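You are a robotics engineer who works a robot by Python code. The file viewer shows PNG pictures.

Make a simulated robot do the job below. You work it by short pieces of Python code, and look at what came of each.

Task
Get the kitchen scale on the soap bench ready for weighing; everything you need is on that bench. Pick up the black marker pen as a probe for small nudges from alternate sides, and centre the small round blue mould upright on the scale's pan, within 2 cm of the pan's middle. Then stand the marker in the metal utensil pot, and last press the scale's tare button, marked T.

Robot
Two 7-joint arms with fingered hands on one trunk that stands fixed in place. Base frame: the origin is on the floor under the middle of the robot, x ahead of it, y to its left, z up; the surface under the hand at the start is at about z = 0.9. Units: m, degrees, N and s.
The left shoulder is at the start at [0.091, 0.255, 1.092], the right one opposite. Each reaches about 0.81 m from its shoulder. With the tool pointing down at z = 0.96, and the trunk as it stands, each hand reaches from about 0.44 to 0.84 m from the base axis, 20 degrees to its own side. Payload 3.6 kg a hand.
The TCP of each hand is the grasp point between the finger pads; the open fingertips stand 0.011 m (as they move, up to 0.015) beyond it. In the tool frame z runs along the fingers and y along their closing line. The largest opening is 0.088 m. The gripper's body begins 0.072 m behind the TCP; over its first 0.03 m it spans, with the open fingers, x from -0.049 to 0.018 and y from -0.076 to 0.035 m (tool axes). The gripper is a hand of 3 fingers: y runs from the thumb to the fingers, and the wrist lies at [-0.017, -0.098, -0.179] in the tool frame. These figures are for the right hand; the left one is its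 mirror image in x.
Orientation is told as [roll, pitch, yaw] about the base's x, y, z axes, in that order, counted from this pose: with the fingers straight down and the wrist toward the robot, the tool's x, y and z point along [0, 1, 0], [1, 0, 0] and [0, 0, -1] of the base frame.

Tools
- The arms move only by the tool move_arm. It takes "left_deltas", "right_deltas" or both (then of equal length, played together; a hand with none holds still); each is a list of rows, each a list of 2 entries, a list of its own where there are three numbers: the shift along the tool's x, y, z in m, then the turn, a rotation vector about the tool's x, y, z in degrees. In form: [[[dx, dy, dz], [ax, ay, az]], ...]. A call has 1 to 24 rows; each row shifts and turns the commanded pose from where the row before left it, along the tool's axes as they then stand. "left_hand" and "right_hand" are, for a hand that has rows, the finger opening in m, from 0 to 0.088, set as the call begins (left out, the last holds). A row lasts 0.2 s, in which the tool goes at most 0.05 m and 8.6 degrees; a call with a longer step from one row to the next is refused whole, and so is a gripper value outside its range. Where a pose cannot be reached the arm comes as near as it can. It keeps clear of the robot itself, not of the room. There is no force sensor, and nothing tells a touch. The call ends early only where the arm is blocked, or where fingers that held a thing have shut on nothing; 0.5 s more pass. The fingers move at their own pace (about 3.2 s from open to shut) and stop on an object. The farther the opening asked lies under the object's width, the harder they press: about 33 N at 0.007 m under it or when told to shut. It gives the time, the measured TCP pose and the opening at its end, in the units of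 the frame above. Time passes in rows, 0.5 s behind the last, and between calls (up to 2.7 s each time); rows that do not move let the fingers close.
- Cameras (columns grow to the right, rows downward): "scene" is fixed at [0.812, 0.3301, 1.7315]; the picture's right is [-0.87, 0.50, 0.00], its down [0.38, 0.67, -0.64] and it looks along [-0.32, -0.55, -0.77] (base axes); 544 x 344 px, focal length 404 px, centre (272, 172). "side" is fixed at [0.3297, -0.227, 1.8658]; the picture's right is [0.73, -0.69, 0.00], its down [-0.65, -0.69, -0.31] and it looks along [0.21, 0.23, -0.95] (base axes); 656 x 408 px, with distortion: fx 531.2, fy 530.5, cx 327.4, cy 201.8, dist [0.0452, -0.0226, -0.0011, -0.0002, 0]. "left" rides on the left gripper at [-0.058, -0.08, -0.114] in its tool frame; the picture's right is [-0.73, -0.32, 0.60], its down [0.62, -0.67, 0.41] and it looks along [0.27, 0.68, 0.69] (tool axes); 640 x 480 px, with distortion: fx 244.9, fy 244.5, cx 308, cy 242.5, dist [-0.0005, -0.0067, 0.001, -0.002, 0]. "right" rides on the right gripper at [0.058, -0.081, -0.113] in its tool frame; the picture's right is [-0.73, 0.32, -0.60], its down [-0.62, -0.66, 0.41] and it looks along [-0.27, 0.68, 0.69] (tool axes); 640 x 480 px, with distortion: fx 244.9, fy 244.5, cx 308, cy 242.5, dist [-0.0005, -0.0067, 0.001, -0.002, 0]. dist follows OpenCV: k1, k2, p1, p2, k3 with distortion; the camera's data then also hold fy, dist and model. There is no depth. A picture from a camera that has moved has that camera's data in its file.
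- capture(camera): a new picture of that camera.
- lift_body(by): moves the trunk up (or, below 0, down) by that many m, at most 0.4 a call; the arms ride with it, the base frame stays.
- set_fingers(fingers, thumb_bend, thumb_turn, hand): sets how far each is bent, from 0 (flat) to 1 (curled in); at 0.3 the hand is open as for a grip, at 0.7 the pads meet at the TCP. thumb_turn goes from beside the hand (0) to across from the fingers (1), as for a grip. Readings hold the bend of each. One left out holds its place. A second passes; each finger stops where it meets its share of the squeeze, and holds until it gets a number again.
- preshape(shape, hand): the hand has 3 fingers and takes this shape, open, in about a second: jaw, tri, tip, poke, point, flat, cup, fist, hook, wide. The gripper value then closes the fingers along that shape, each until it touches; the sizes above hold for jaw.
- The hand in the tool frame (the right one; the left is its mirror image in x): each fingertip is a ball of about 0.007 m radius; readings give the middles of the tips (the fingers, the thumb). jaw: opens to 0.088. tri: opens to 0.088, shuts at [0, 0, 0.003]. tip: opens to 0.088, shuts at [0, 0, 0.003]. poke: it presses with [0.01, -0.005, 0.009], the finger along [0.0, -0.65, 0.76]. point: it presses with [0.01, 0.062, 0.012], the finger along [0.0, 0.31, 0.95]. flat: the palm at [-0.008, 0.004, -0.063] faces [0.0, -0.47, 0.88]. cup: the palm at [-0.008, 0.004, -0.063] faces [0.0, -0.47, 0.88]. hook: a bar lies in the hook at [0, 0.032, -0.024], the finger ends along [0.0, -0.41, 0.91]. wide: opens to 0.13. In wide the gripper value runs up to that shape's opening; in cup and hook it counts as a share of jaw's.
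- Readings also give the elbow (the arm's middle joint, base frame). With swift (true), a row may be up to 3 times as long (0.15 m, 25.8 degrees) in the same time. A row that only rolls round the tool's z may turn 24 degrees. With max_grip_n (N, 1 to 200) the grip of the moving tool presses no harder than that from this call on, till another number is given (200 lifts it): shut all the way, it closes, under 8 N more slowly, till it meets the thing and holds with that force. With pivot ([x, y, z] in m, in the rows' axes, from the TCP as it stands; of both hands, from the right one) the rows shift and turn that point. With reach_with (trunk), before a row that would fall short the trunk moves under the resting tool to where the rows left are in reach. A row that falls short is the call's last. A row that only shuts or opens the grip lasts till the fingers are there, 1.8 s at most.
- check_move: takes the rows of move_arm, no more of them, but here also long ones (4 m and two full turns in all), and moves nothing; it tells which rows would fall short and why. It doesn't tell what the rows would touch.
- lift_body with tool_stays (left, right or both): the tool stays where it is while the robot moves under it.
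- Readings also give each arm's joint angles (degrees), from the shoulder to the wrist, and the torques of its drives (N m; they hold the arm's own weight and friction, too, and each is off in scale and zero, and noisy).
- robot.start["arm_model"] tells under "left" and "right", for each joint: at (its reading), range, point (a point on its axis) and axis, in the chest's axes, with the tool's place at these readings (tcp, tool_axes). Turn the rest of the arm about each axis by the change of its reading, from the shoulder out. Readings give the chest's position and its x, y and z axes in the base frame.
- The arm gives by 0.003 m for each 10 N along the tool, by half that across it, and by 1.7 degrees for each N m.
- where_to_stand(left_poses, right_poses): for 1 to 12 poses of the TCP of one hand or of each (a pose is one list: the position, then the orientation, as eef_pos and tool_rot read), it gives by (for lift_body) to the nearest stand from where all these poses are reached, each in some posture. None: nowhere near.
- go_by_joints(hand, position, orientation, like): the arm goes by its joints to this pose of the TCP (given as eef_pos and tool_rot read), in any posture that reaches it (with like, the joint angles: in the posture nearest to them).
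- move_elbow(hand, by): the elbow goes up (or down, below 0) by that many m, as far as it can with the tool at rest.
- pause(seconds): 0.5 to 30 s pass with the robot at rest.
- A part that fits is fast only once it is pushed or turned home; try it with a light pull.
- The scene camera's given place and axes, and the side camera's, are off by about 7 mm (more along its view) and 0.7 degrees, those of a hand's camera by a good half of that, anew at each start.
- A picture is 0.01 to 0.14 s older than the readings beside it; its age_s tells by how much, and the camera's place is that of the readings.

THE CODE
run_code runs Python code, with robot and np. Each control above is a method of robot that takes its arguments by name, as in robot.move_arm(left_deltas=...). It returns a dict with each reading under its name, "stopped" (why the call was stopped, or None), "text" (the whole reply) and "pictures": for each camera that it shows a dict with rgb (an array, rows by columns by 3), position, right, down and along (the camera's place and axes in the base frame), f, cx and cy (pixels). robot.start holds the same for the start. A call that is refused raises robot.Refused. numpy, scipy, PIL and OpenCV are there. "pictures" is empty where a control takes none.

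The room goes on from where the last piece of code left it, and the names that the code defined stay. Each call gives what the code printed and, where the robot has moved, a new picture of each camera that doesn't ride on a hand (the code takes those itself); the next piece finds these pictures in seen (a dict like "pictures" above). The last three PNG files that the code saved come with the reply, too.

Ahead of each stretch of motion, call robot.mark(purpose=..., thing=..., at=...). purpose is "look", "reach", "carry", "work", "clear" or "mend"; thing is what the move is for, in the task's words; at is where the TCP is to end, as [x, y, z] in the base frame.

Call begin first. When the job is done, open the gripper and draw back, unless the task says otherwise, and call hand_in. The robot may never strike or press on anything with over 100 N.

Request:
begin()

```text
The code runs in /workdir/runs/start0.
clock: 0.0
left_eef_pos: [0.5357, 0.1428, 1.2322]
left_tool_rot: [0.0, 0.1, 0.0]
left_width: 0.0875
left_shape: jaw
left_bend: [0.3, 0.3, 0.97]
left_fingertips: [[-0.01, 0.0514, 0.003], [0.0097, 0.0507, 0.0024], [-0.0003, -0.0511, 0.0005]]
left_joint angles: [122.1, 23.7, -56.0, 86.2, 72.1, -115.5, 54.1]
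left_joint torques: [13.81, -1.29, 4.7, -0.67, -0.26, 0.26, 0.02]
left_elbow: [0.3612, 0.3606, 1.2121]
right_eef_pos: [0.4047, -0.2412, 1.2843]
right_tool_rot: [-0.1, 0.1, -0.1]
right_width: 0.0877
right_shape: jaw
right_bend: [0.3, 0.3, 0.97]
right_fingertips: [[0.0097, 0.0507, 0.003], [-0.0099, 0.051, 0.0032], [-0.0002, -0.0508, 0.0008]]
right_joint angles: [145.4, 46.1, -68.4, 100.5, 100.9, -115.4, 57.8]
right_joint torques: [8.45, -3.87, 3.35, -2.38, -0.32, 0.31, 0.07]
right_elbow: [0.25, -0.4616, 1.2652]
trunk travel left (down, up): [-0.237, 0.52]
chest position: [0.0758, -0.0, 1.0957]
chest axes: [[0.9819, -0.0001, -0.1896], [0.0002, 1.0, 0.0004], [0.1896, -0.0004, 0.9819]]
at 0 s; pictures: scene, side
```

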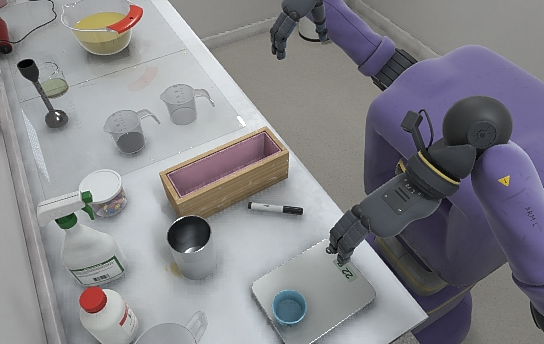

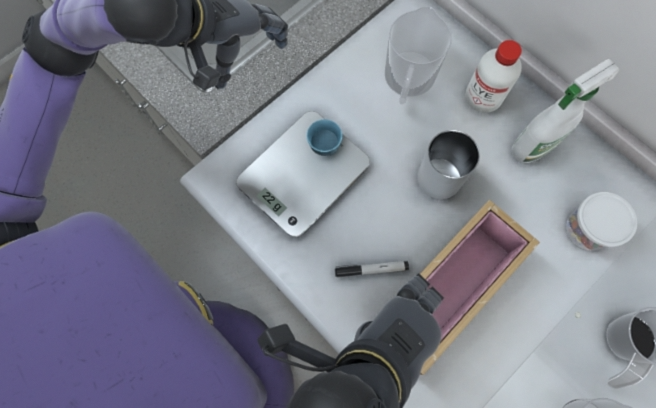

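```python
from PIL import Image
import cv2
S=robot.start
print(S.keys())
for k,v in S['pictures'].items():
    print(k,{a:(b if a!='rgb' else b.shape) for a,b in v.items()})
print(S['arm_model'])
def save(p,name,box=None,s=3):
    im=Image.fromarray(p['rgb'] if isinstance(p,dict) else p)
    if box: im=im.crop(box)
    im=im.resize((int(im.width*s),int(im.height*s)),Image.BICUBIC); im.save(name)
save(S['pictures']['scene'],'a.png',None,3)
save(S['pictures']['side'],'b.png',None,2.5)
```

```text
dict_keys(['stopped', 'text', 'clock', 'left_eef_pos', 'left_tool_rot', 'left_width', 'left_shape', 'left_bend', 'left_fingertips', 'left_joint angles', 'left_joint torques', 'left_elbow', 'right_eef_pos', 'right_tool_rot', 'right_width', 'right_shape', 'right_bend', 'right_fingertips', 'right_joint angles', 'right_joint torques', 'right_elbow', 'trunk travel left (down, up)', 'chest position', 'chest axes', 'pictures', 'arm_model'])
scene {'position': array([0.812 , 0.3301, 1.7315]), 'right': array([-0.8671,  0.4982,  0.    ]), 'down': array([ 0.3846,  0.6694, -0.6357]), 'along': array([-0.3167, -0.5512, -0.772 ]), 'f': 403.9, 'cx': 272.0, 'cy': 172.0, 'age_s': 0.039, 'rgb': (344, 544, 3)}
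right {'position': array([ 0.3247, -0.1831,  1.3975]), 'right': array([ 0.3201, -0.7346,  0.5983]), 'down': array([-0.6655, -0.6237, -0.4098]), 'along': array([ 0.6743, -0.267 , -0.6885]), 'f': 244.9, 'cx': 308.0, 'cy': 242.5, 'fy': 244.5, 'dist': array([-0.0005, -0.0067,  0.001 , -0.002 ,  0.    ]), 'model': 'radial', 'age_s': 0.037, 'rgb': (480, 640, 3)}
left {'position': array([0.4552, 0.0845, 1.3465]), 'right': array([-0.3192, -0.7335, -0.6   ]), 'down': array([-0.6653,  0.6243, -0.4094]), 'along': array([ 0.6749,  0.2686, -0.6873]), 'f': 244.9, 'cx': 308.0, 'cy': 242.5, 'fy': 244.5, 'dist': array([-0.0005, -0.0067,  0.001 , -0.002 ,  0.    ]), 'model': 'radial', 'age_s': 0.036, 'rgb': (480, 640, 3)}
side {'position': array([ 0.3297, -0.227 ,  1.8658]), 'right': array([ 0.7256, -0.6882,  0.    ]), 'down': array([-0.654 , -0.6895, -0.3112]), 'along': array([ 0.2142,  0.2258, -0.9503]), 'f': 531.2, 'cx': 327.4, 'cy': 201.8, 'fy': 530.5, 'dist': array([ 0.0452, -0.0226, -0.0011, -0.0002,  0.    ]), 'model': 'radial', 'age_s': 0.05, 'rgb': (408, 656, 3)}
{'left': {'at': [122.11, 23.67, -56.0, 86.16, 72.06, -115.52, 54.06], 'range': [[-66.0, 170.0], [-23.0, 147.0], [-147.0, 147.0], [2.0, 144.0], [-164.0, 164.0], [-115.0, 115.0], [-172.0, 172.0]], 'point': [[0.0158, 0.187, 0.0003], [0.0158, 0.255, 0.0003], [0.0883, 0.2926, 0.0461], [0.2568, 0.3582, 0.172], [0.2825, 0.304, 0.2478], [0.2891, 0.161, 0.3814], [0.33, 0.161, 0.3446]], 'axis': [[-0.0001, -1.0, 0.0004], [-0.5347, 0.0004, 0.845], [-0.774, -0.4016, -0.4896], [0.6329, -0.5124, -0.5803], [-0.034, 0.7305, -0.6821], [-0.5409, -0.5874, -0.602], [-0.7438, -0.0002, 0.6684]], 'slides': [False, False, False, False, False, False, False], 'tcp': [0.4195, 0.1442, 0.2245], 'tool_axes': [[-0.0005, 1.0, -0.0002], [0.9815, 0.0005,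 0.1917], [0.1917, -0.0001, -0.9815]]}, 'right': {'at': [145.36, 46.14, -68.35, 100.53, 100.93, -115.41, 57.81], 'range': [[-66.0, 170.0], [-23.0, 147.0], [-147.0, 147.0], [2.0, 144.0], [-164.0, 164.0], [-115.0, 115.0], [-172.0, 172.0]], 'point': [[0.0158, -0.1862, 0.0004], [0.0158, -0.2542, 0.0004], [0.0525, -0.3217, 0.054], [0.1402, -0.4603, 0.201], [0.152, -0.4071, 0.2808], [0.1524, -0.2572, 0.4069], [0.1933, -0.2572, 0.3702]], 'axis': [[-0.0001, -1.0, 0.0004], [0.8248, -0.0003, -0.5654], [0.3917, -0.7209, 0.5717], [-0.9171, -0.2554, 0.3062], [0.0019, 0.7651, 0.6439], [0.5654, -0.5319, 0.6304], [0.7442, -0.0006, -0.668]], 'slides': [False, False, False, False, False, False, False], 'tcp': [0.2828, -0.2406, 0.2501], 'tool_axes': [[-0.0002, 1.0, -0.0011], [0.9813, 0.0004, 0.1923], [0.1923, -0.001, -0.9813]]}}
at 0 s; pictures: a.png, b.png
```

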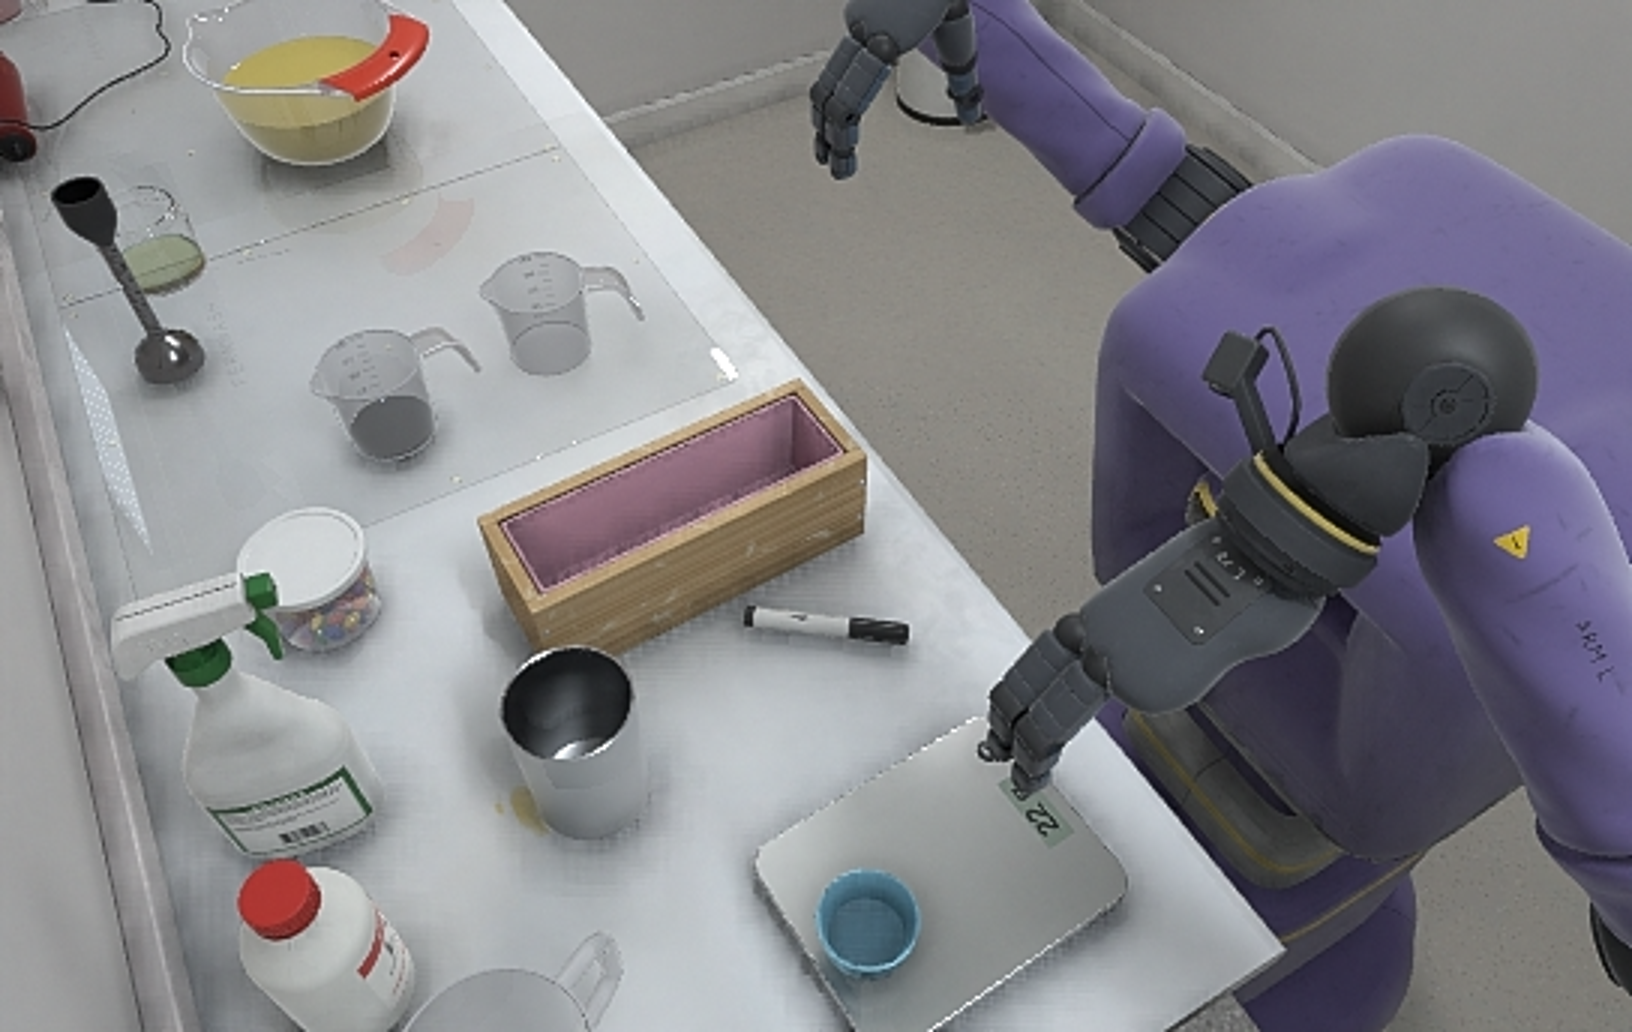

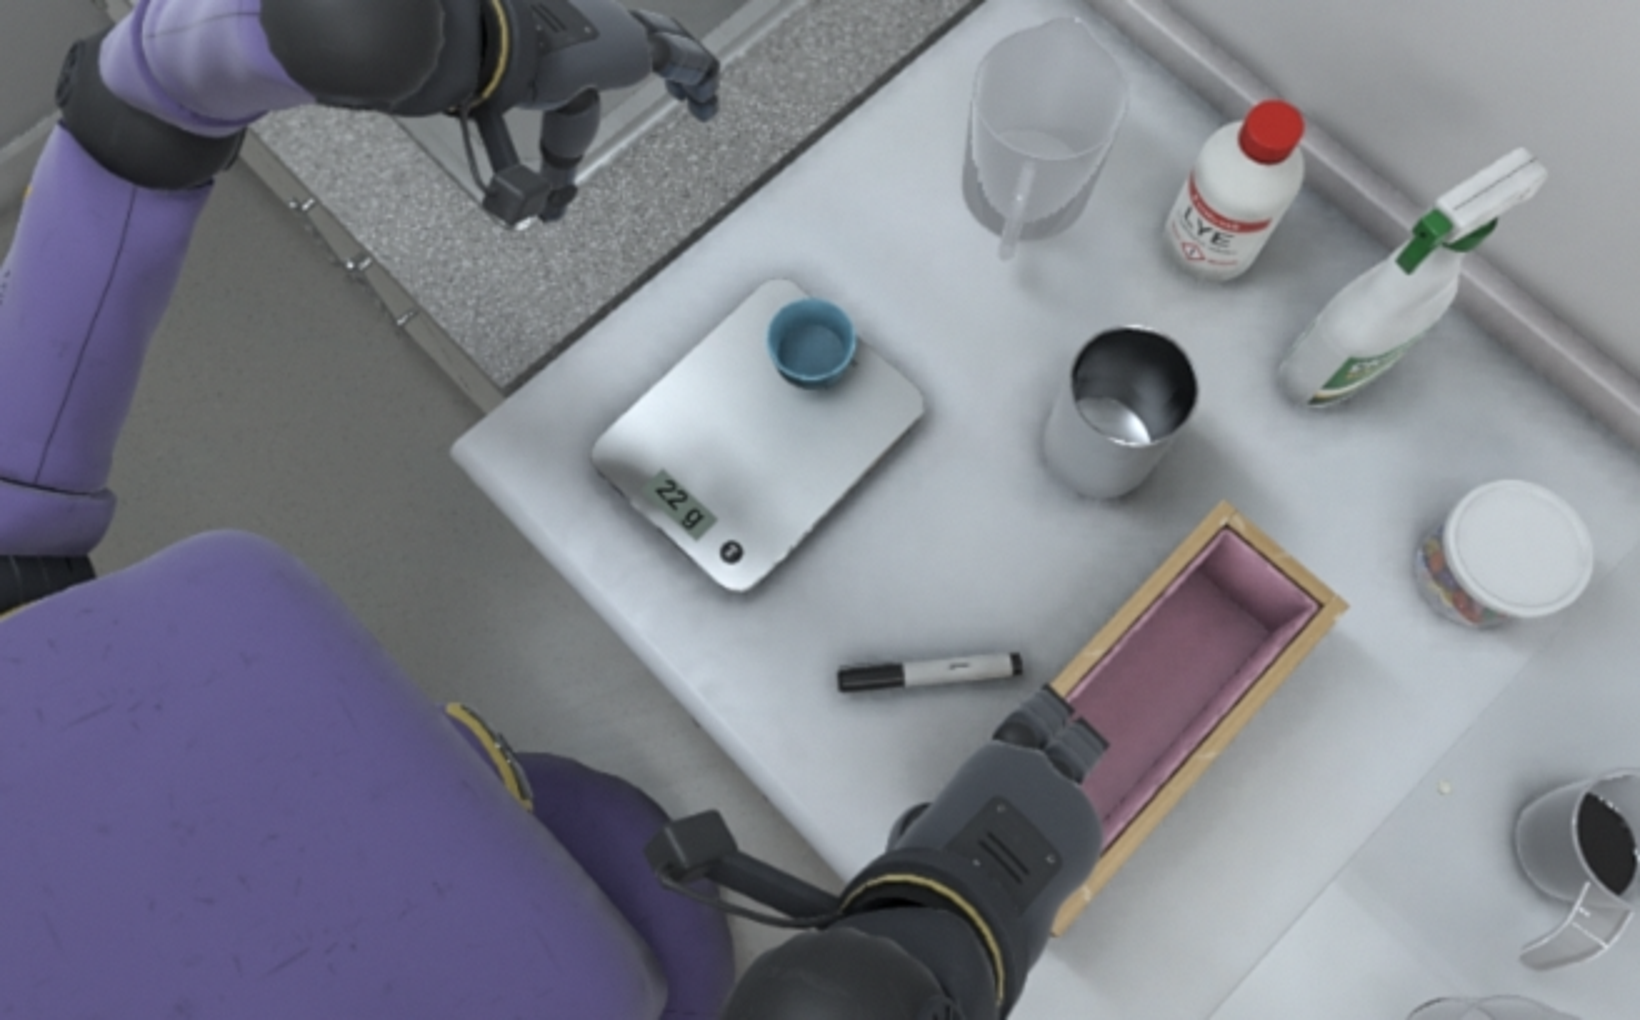

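```python
save(S['pictures']['left'],'a.png',None,2)
save(S['pictures']['right'],'b.png',None,2)
save(S['pictures']['side'],'c.png',(220,90,440,300),6)
```

```text
at 0 s; pictures: a.png, b.png, c.png
```

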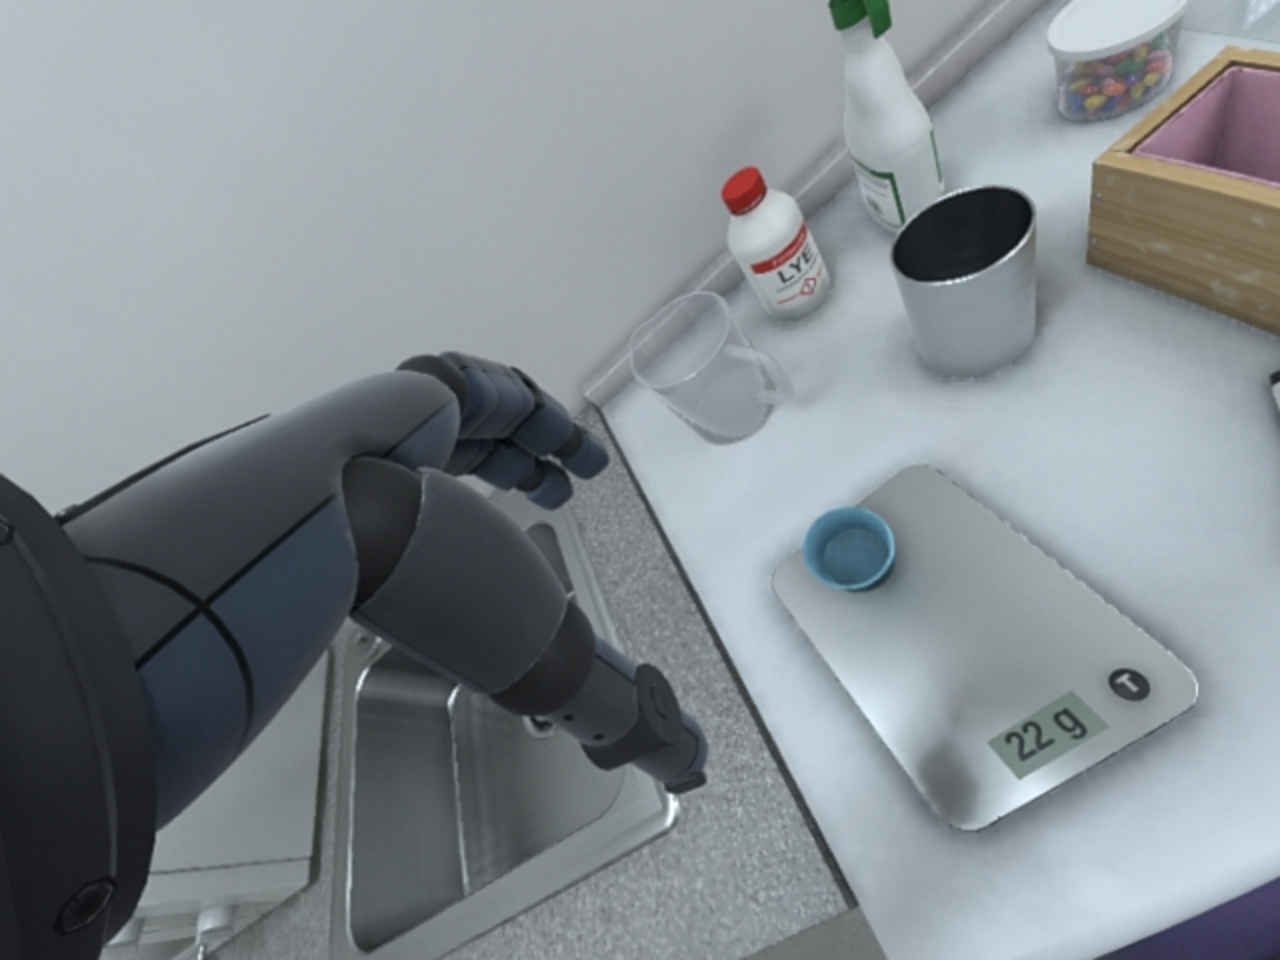

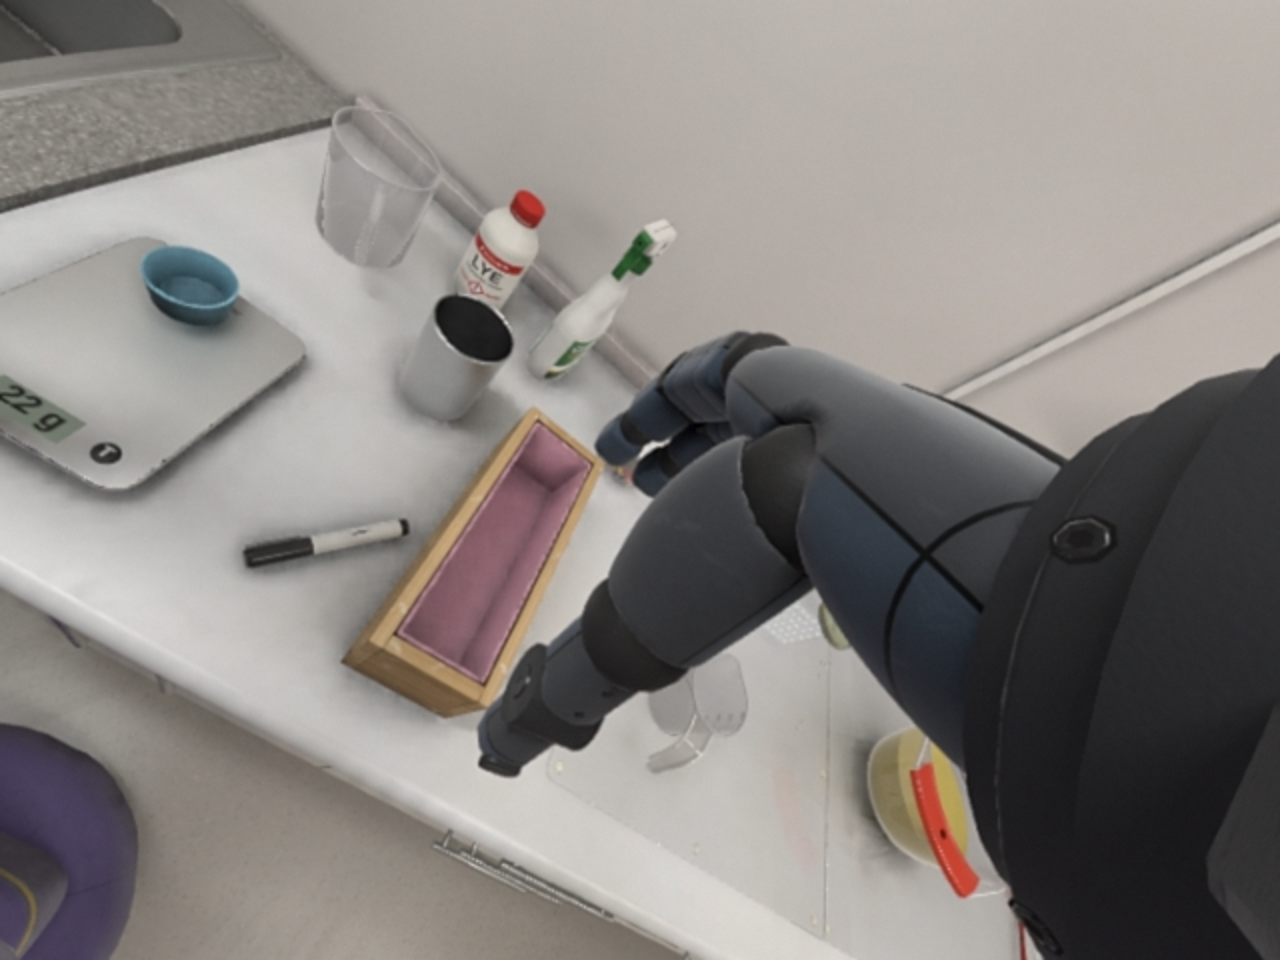

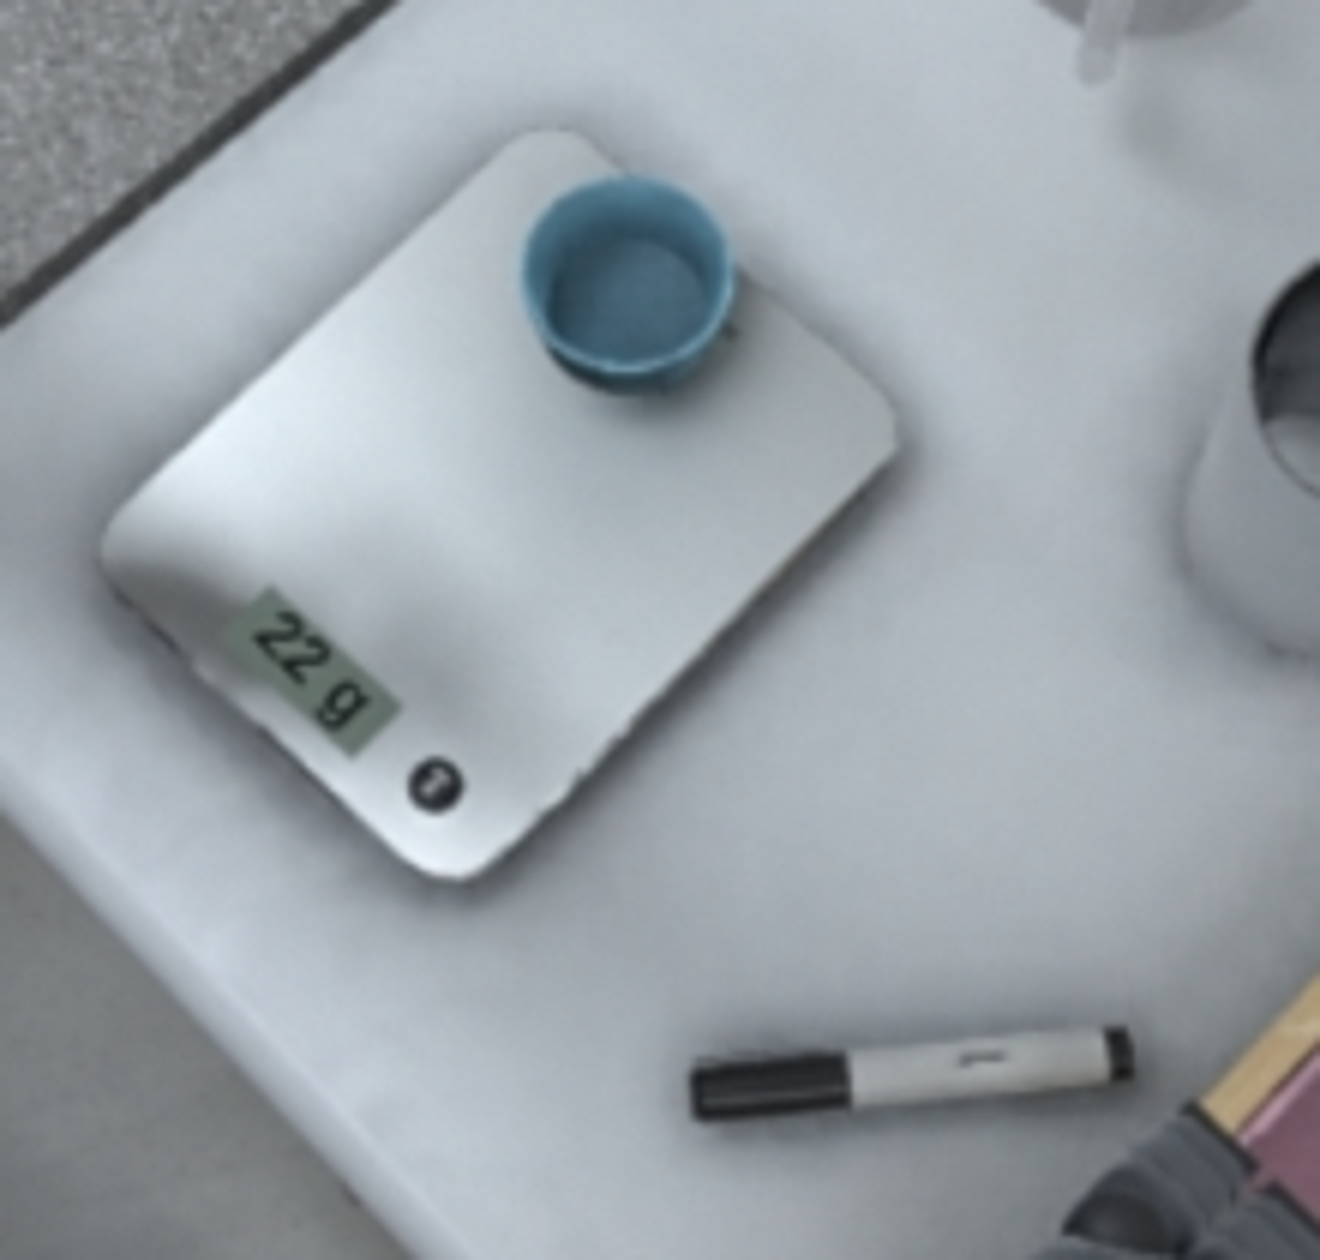

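```python
from PIL import ImageDraw
def zoom(p,name,box,s=6,step=10,pts=None,grid=True):
    im=Image.fromarray(p['rgb']).crop(box); im=im.resize((int(im.width*s),int(im.height*s)),Image.BICUBIC)
    d=ImageDraw.Draw(im)
    if grid:
      for x in range((box[0]//step+1)*step,box[2],step):
        X=(x-box[0]+0.5)*s; d.line([(X,0),(X,8)],fill=(255,255,0)); d.text((X-8,10),str(x),fill=(255,0,0))
        for y in range((box[1]//step+1)*step,box[3],step):
            Y=(y-box[1]+0.5)*s; d.point([(X,Y),(X+1,Y),(X,Y+1),(X+1,Y+1)],fill=(255,0,0))
      for y in range((box[1]//step+1)*step,box[3],step):
        Y=(y-box[1]+0.5)*s; d.line([(0,Y),(8,Y)],fill=(255,255,0)); d.text((10,Y-5),str(y),fill=(255,0,0))
    if pts is not None:
        for q in pts:
            X=(q[0]-box[0]+0.5)*s;Y=(q[1]-box[1]+0.5)*s
            d.ellipse([X-1.5,Y-1.5,X+1.5,Y+1.5],fill=(0,255,0))
    im.save(name)
P=S['pictures']
zoom(P['scene'],'a.png',(150,185,400,344),6)
zoom(P['left'],'b.png',(370,215,620,425),6)
zoom(P['right'],'c.png',(0,100,270,300),6)
```

```text
at 0 s; pictures: a.png, b.png, c.png
```

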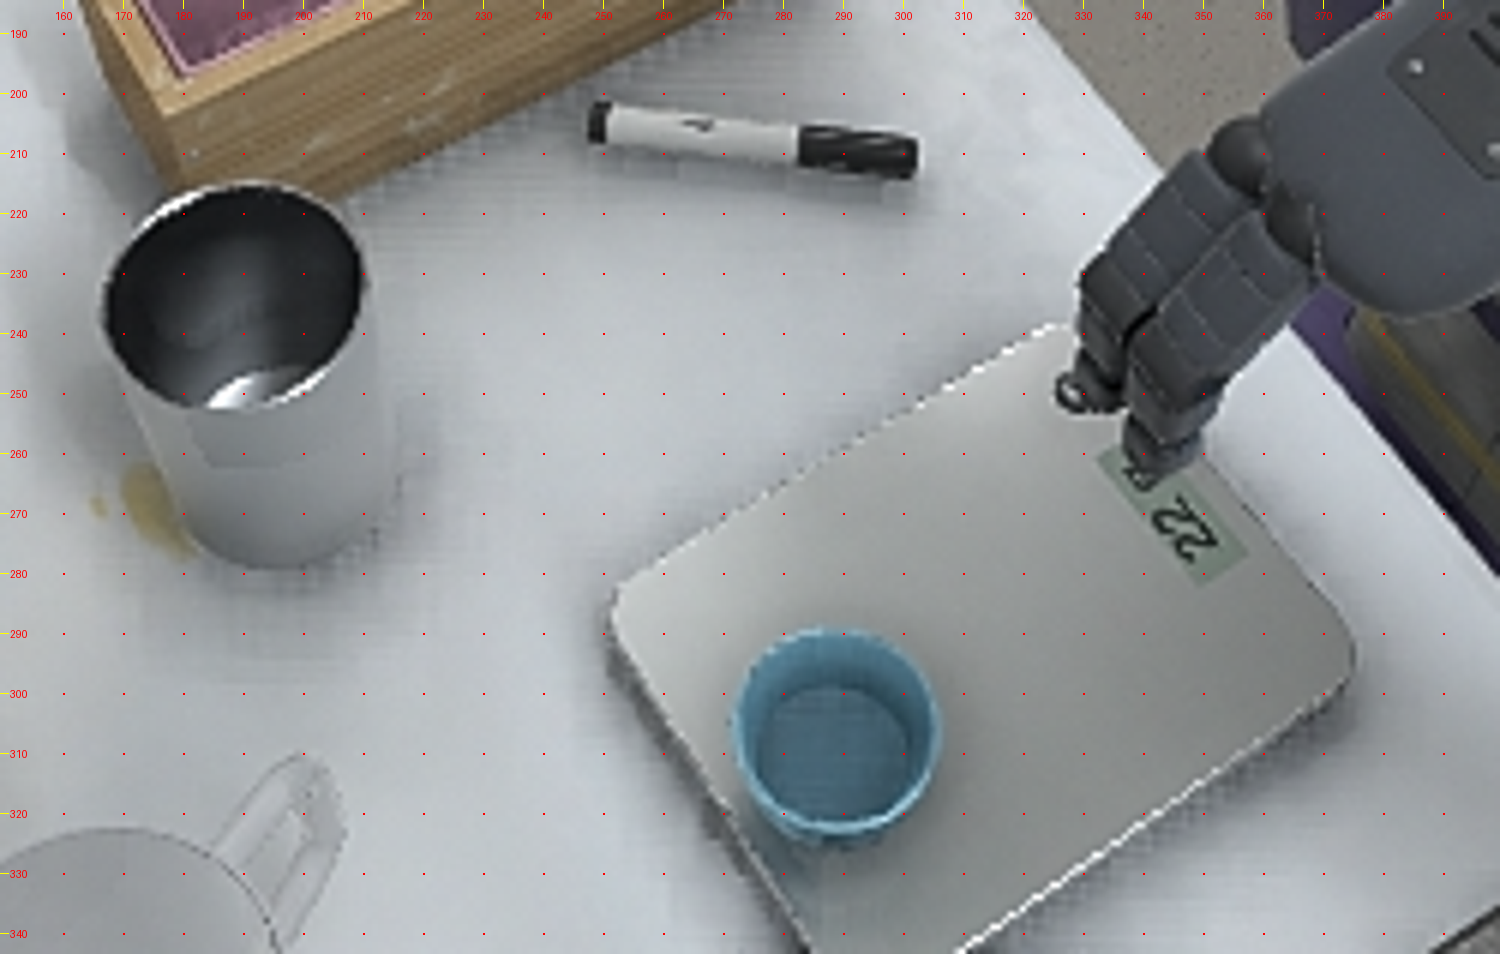

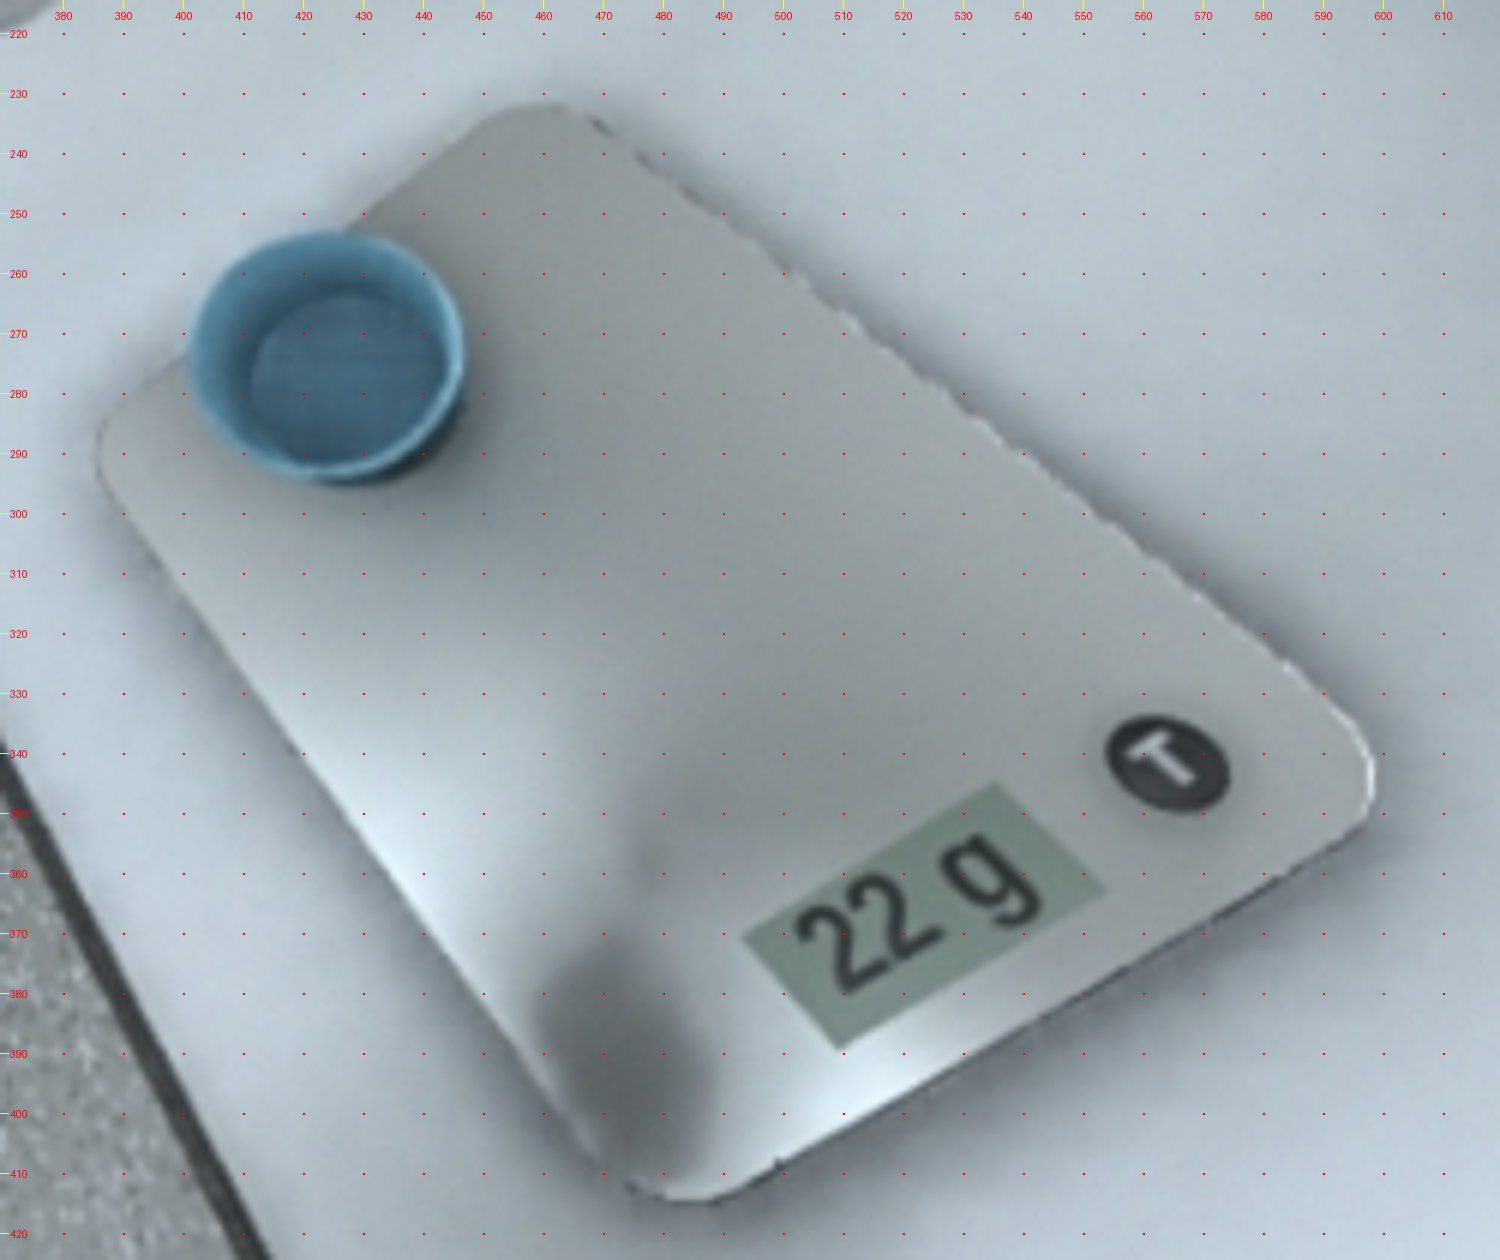

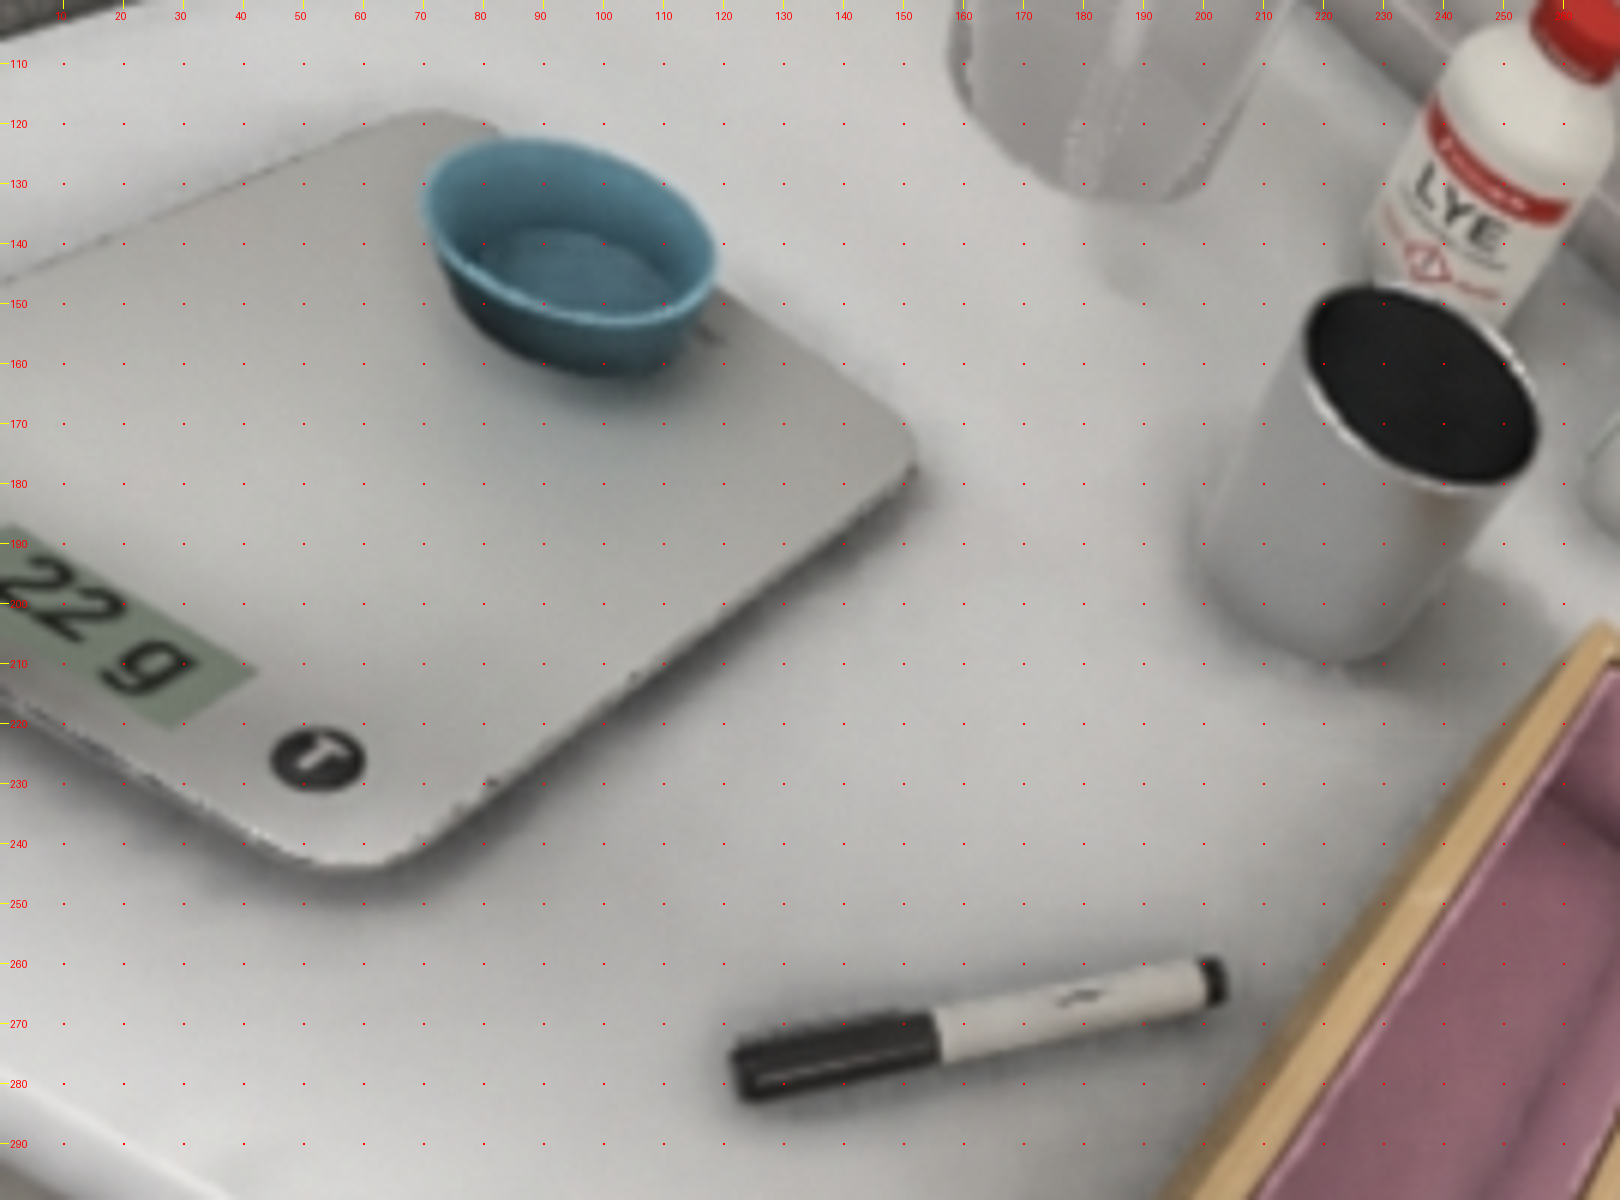

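```python
zoom(P['side'],'a.png',(390,20,656,390),4)
zoom(P['scene'],'b.png',(60,0,340,344),4)
zoom(P['right'],'c.png',(150,80,350,400),4)
```

```text
at 0 s; pictures: a.png, b.png, c.png
```

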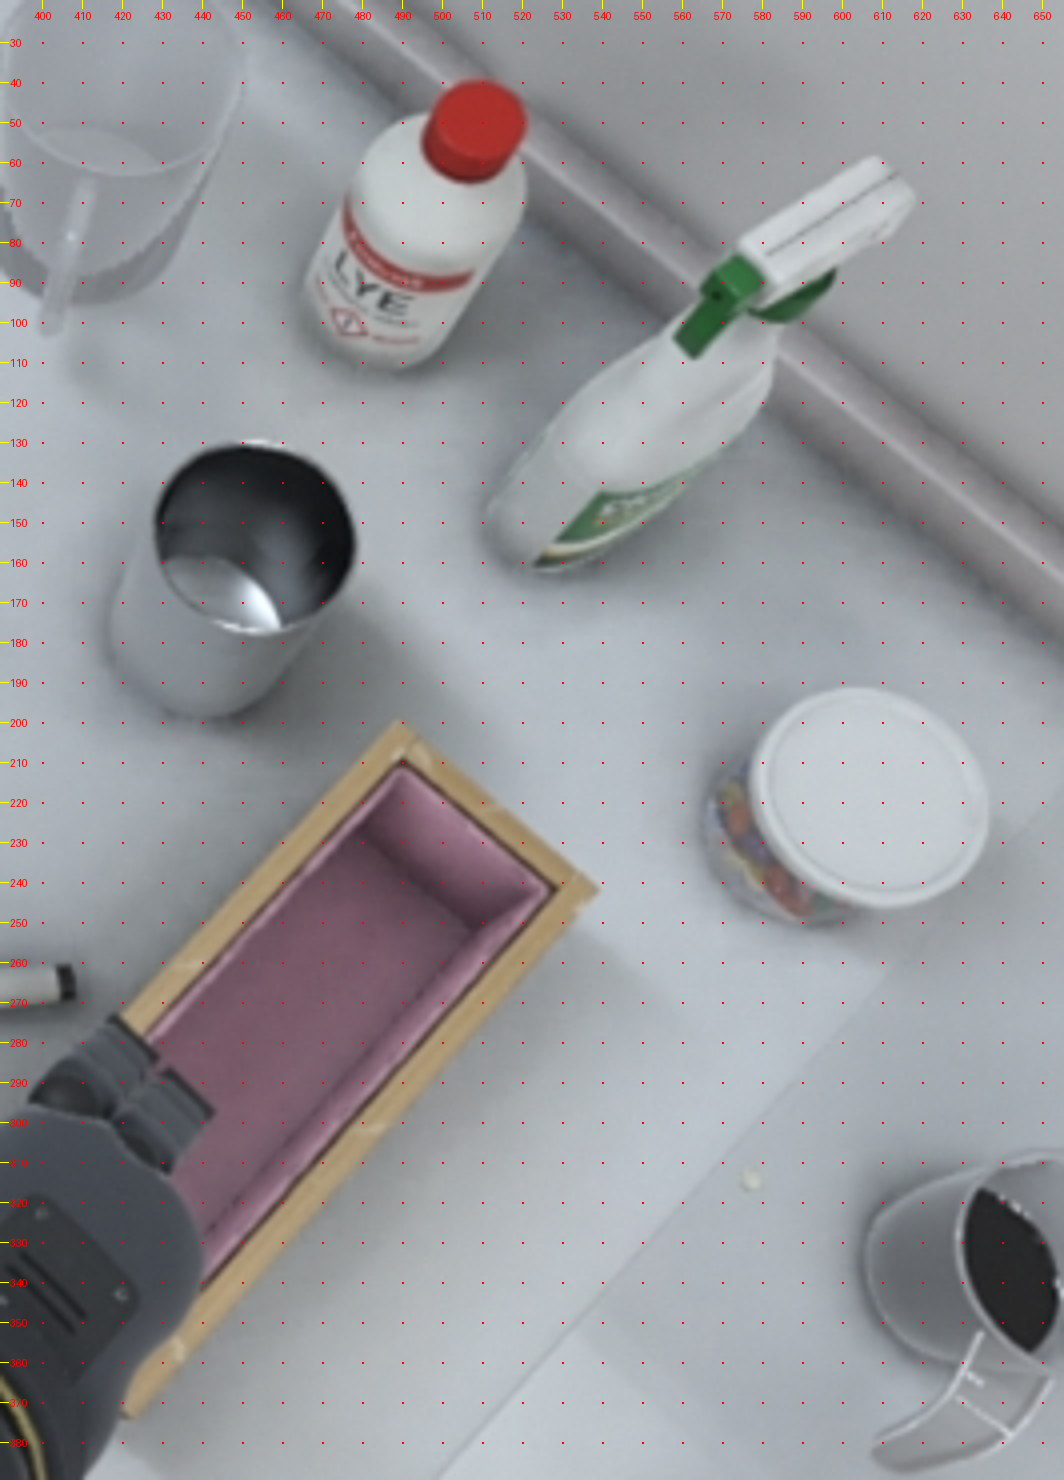

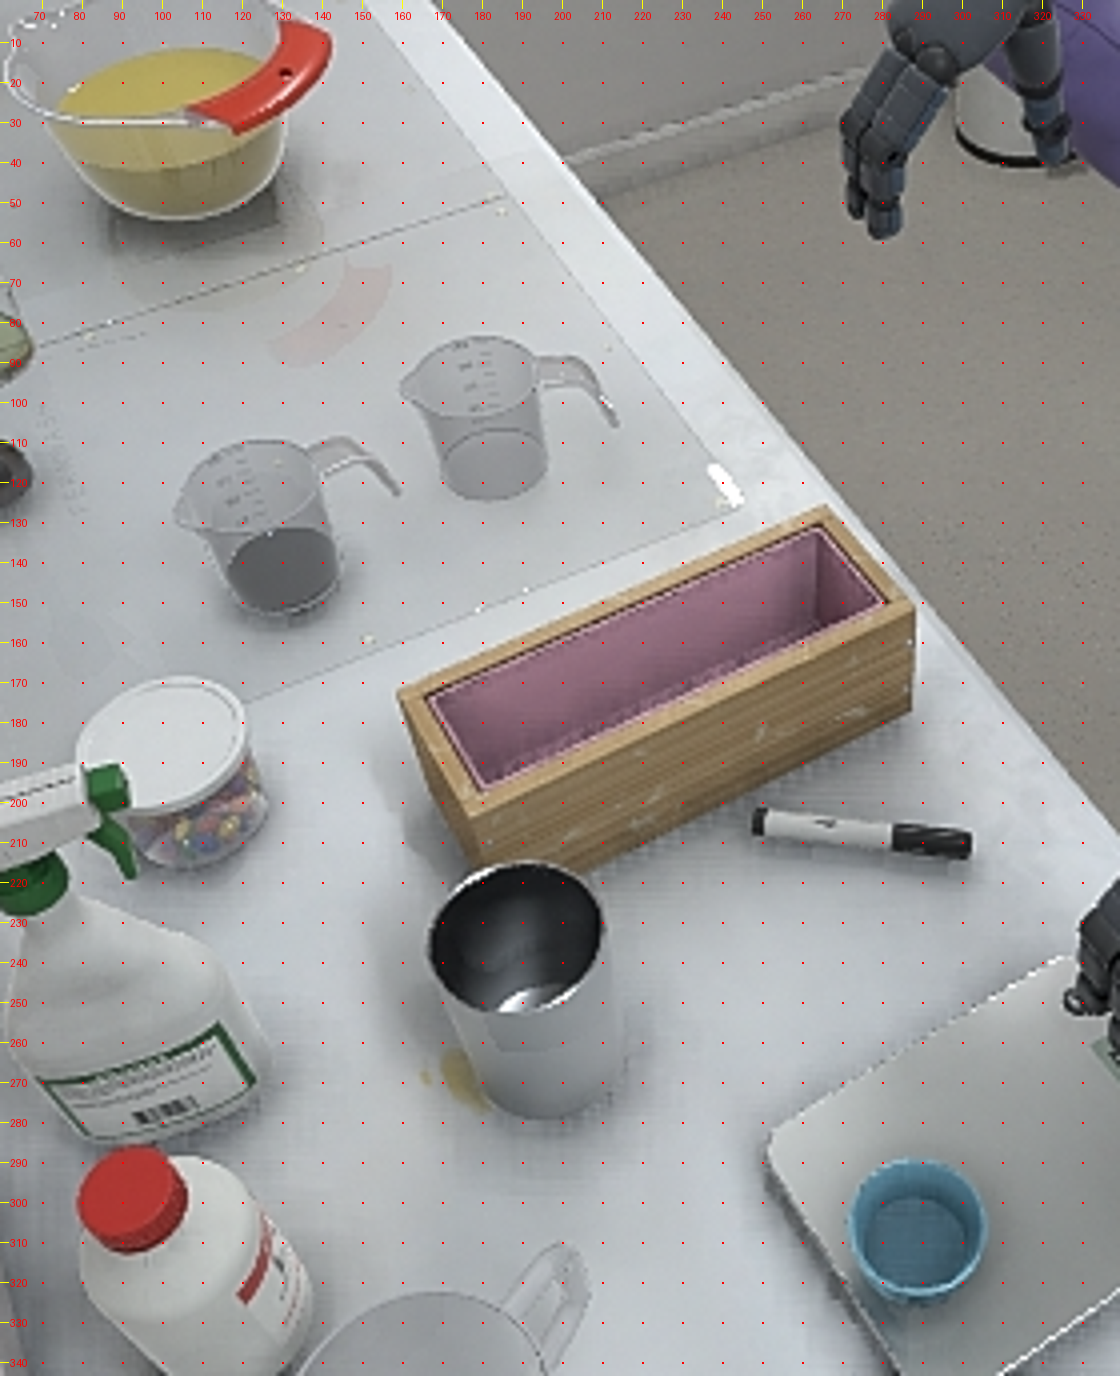

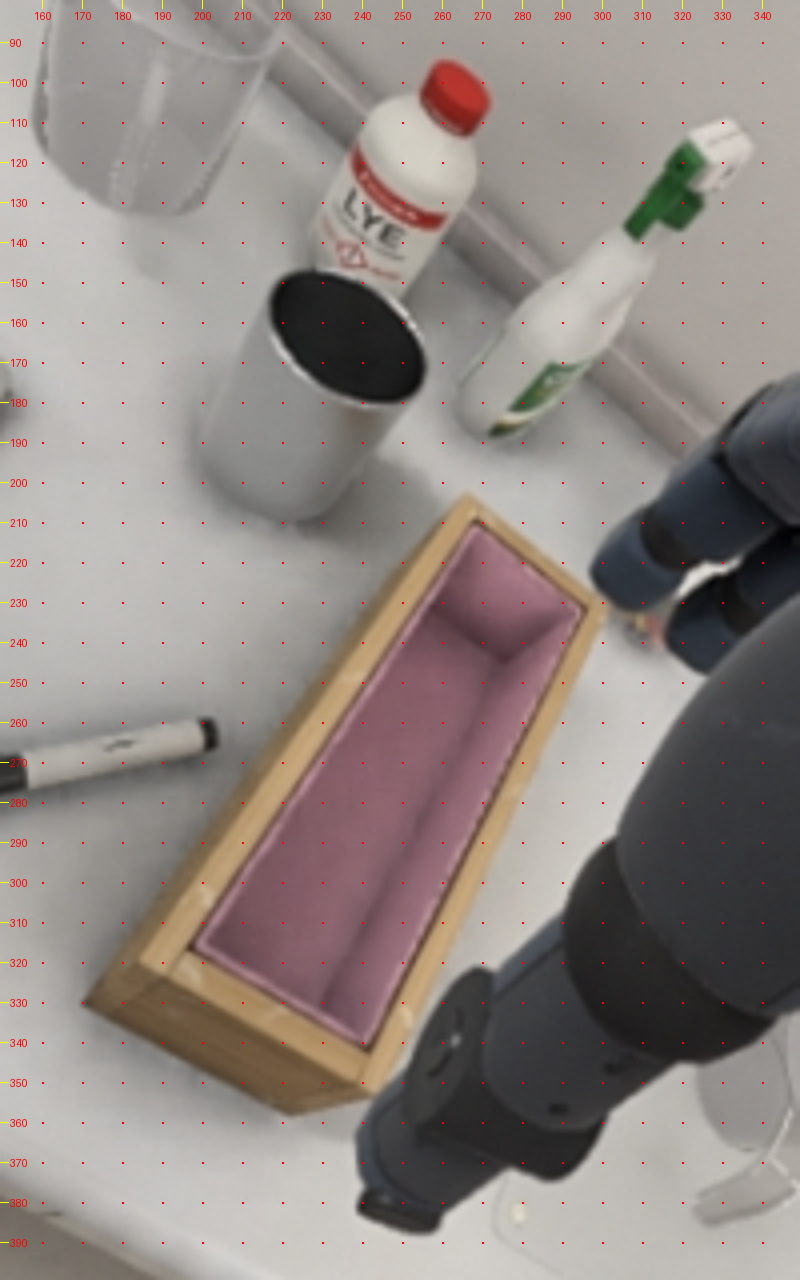

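```python
zoom(P['left'],'a.png',(340,0,640,220),5)
zoom(P['side'],'b.png',(160,0,320,200),6)
```

```text
at 0 s; pictures: a.png, b.png
```

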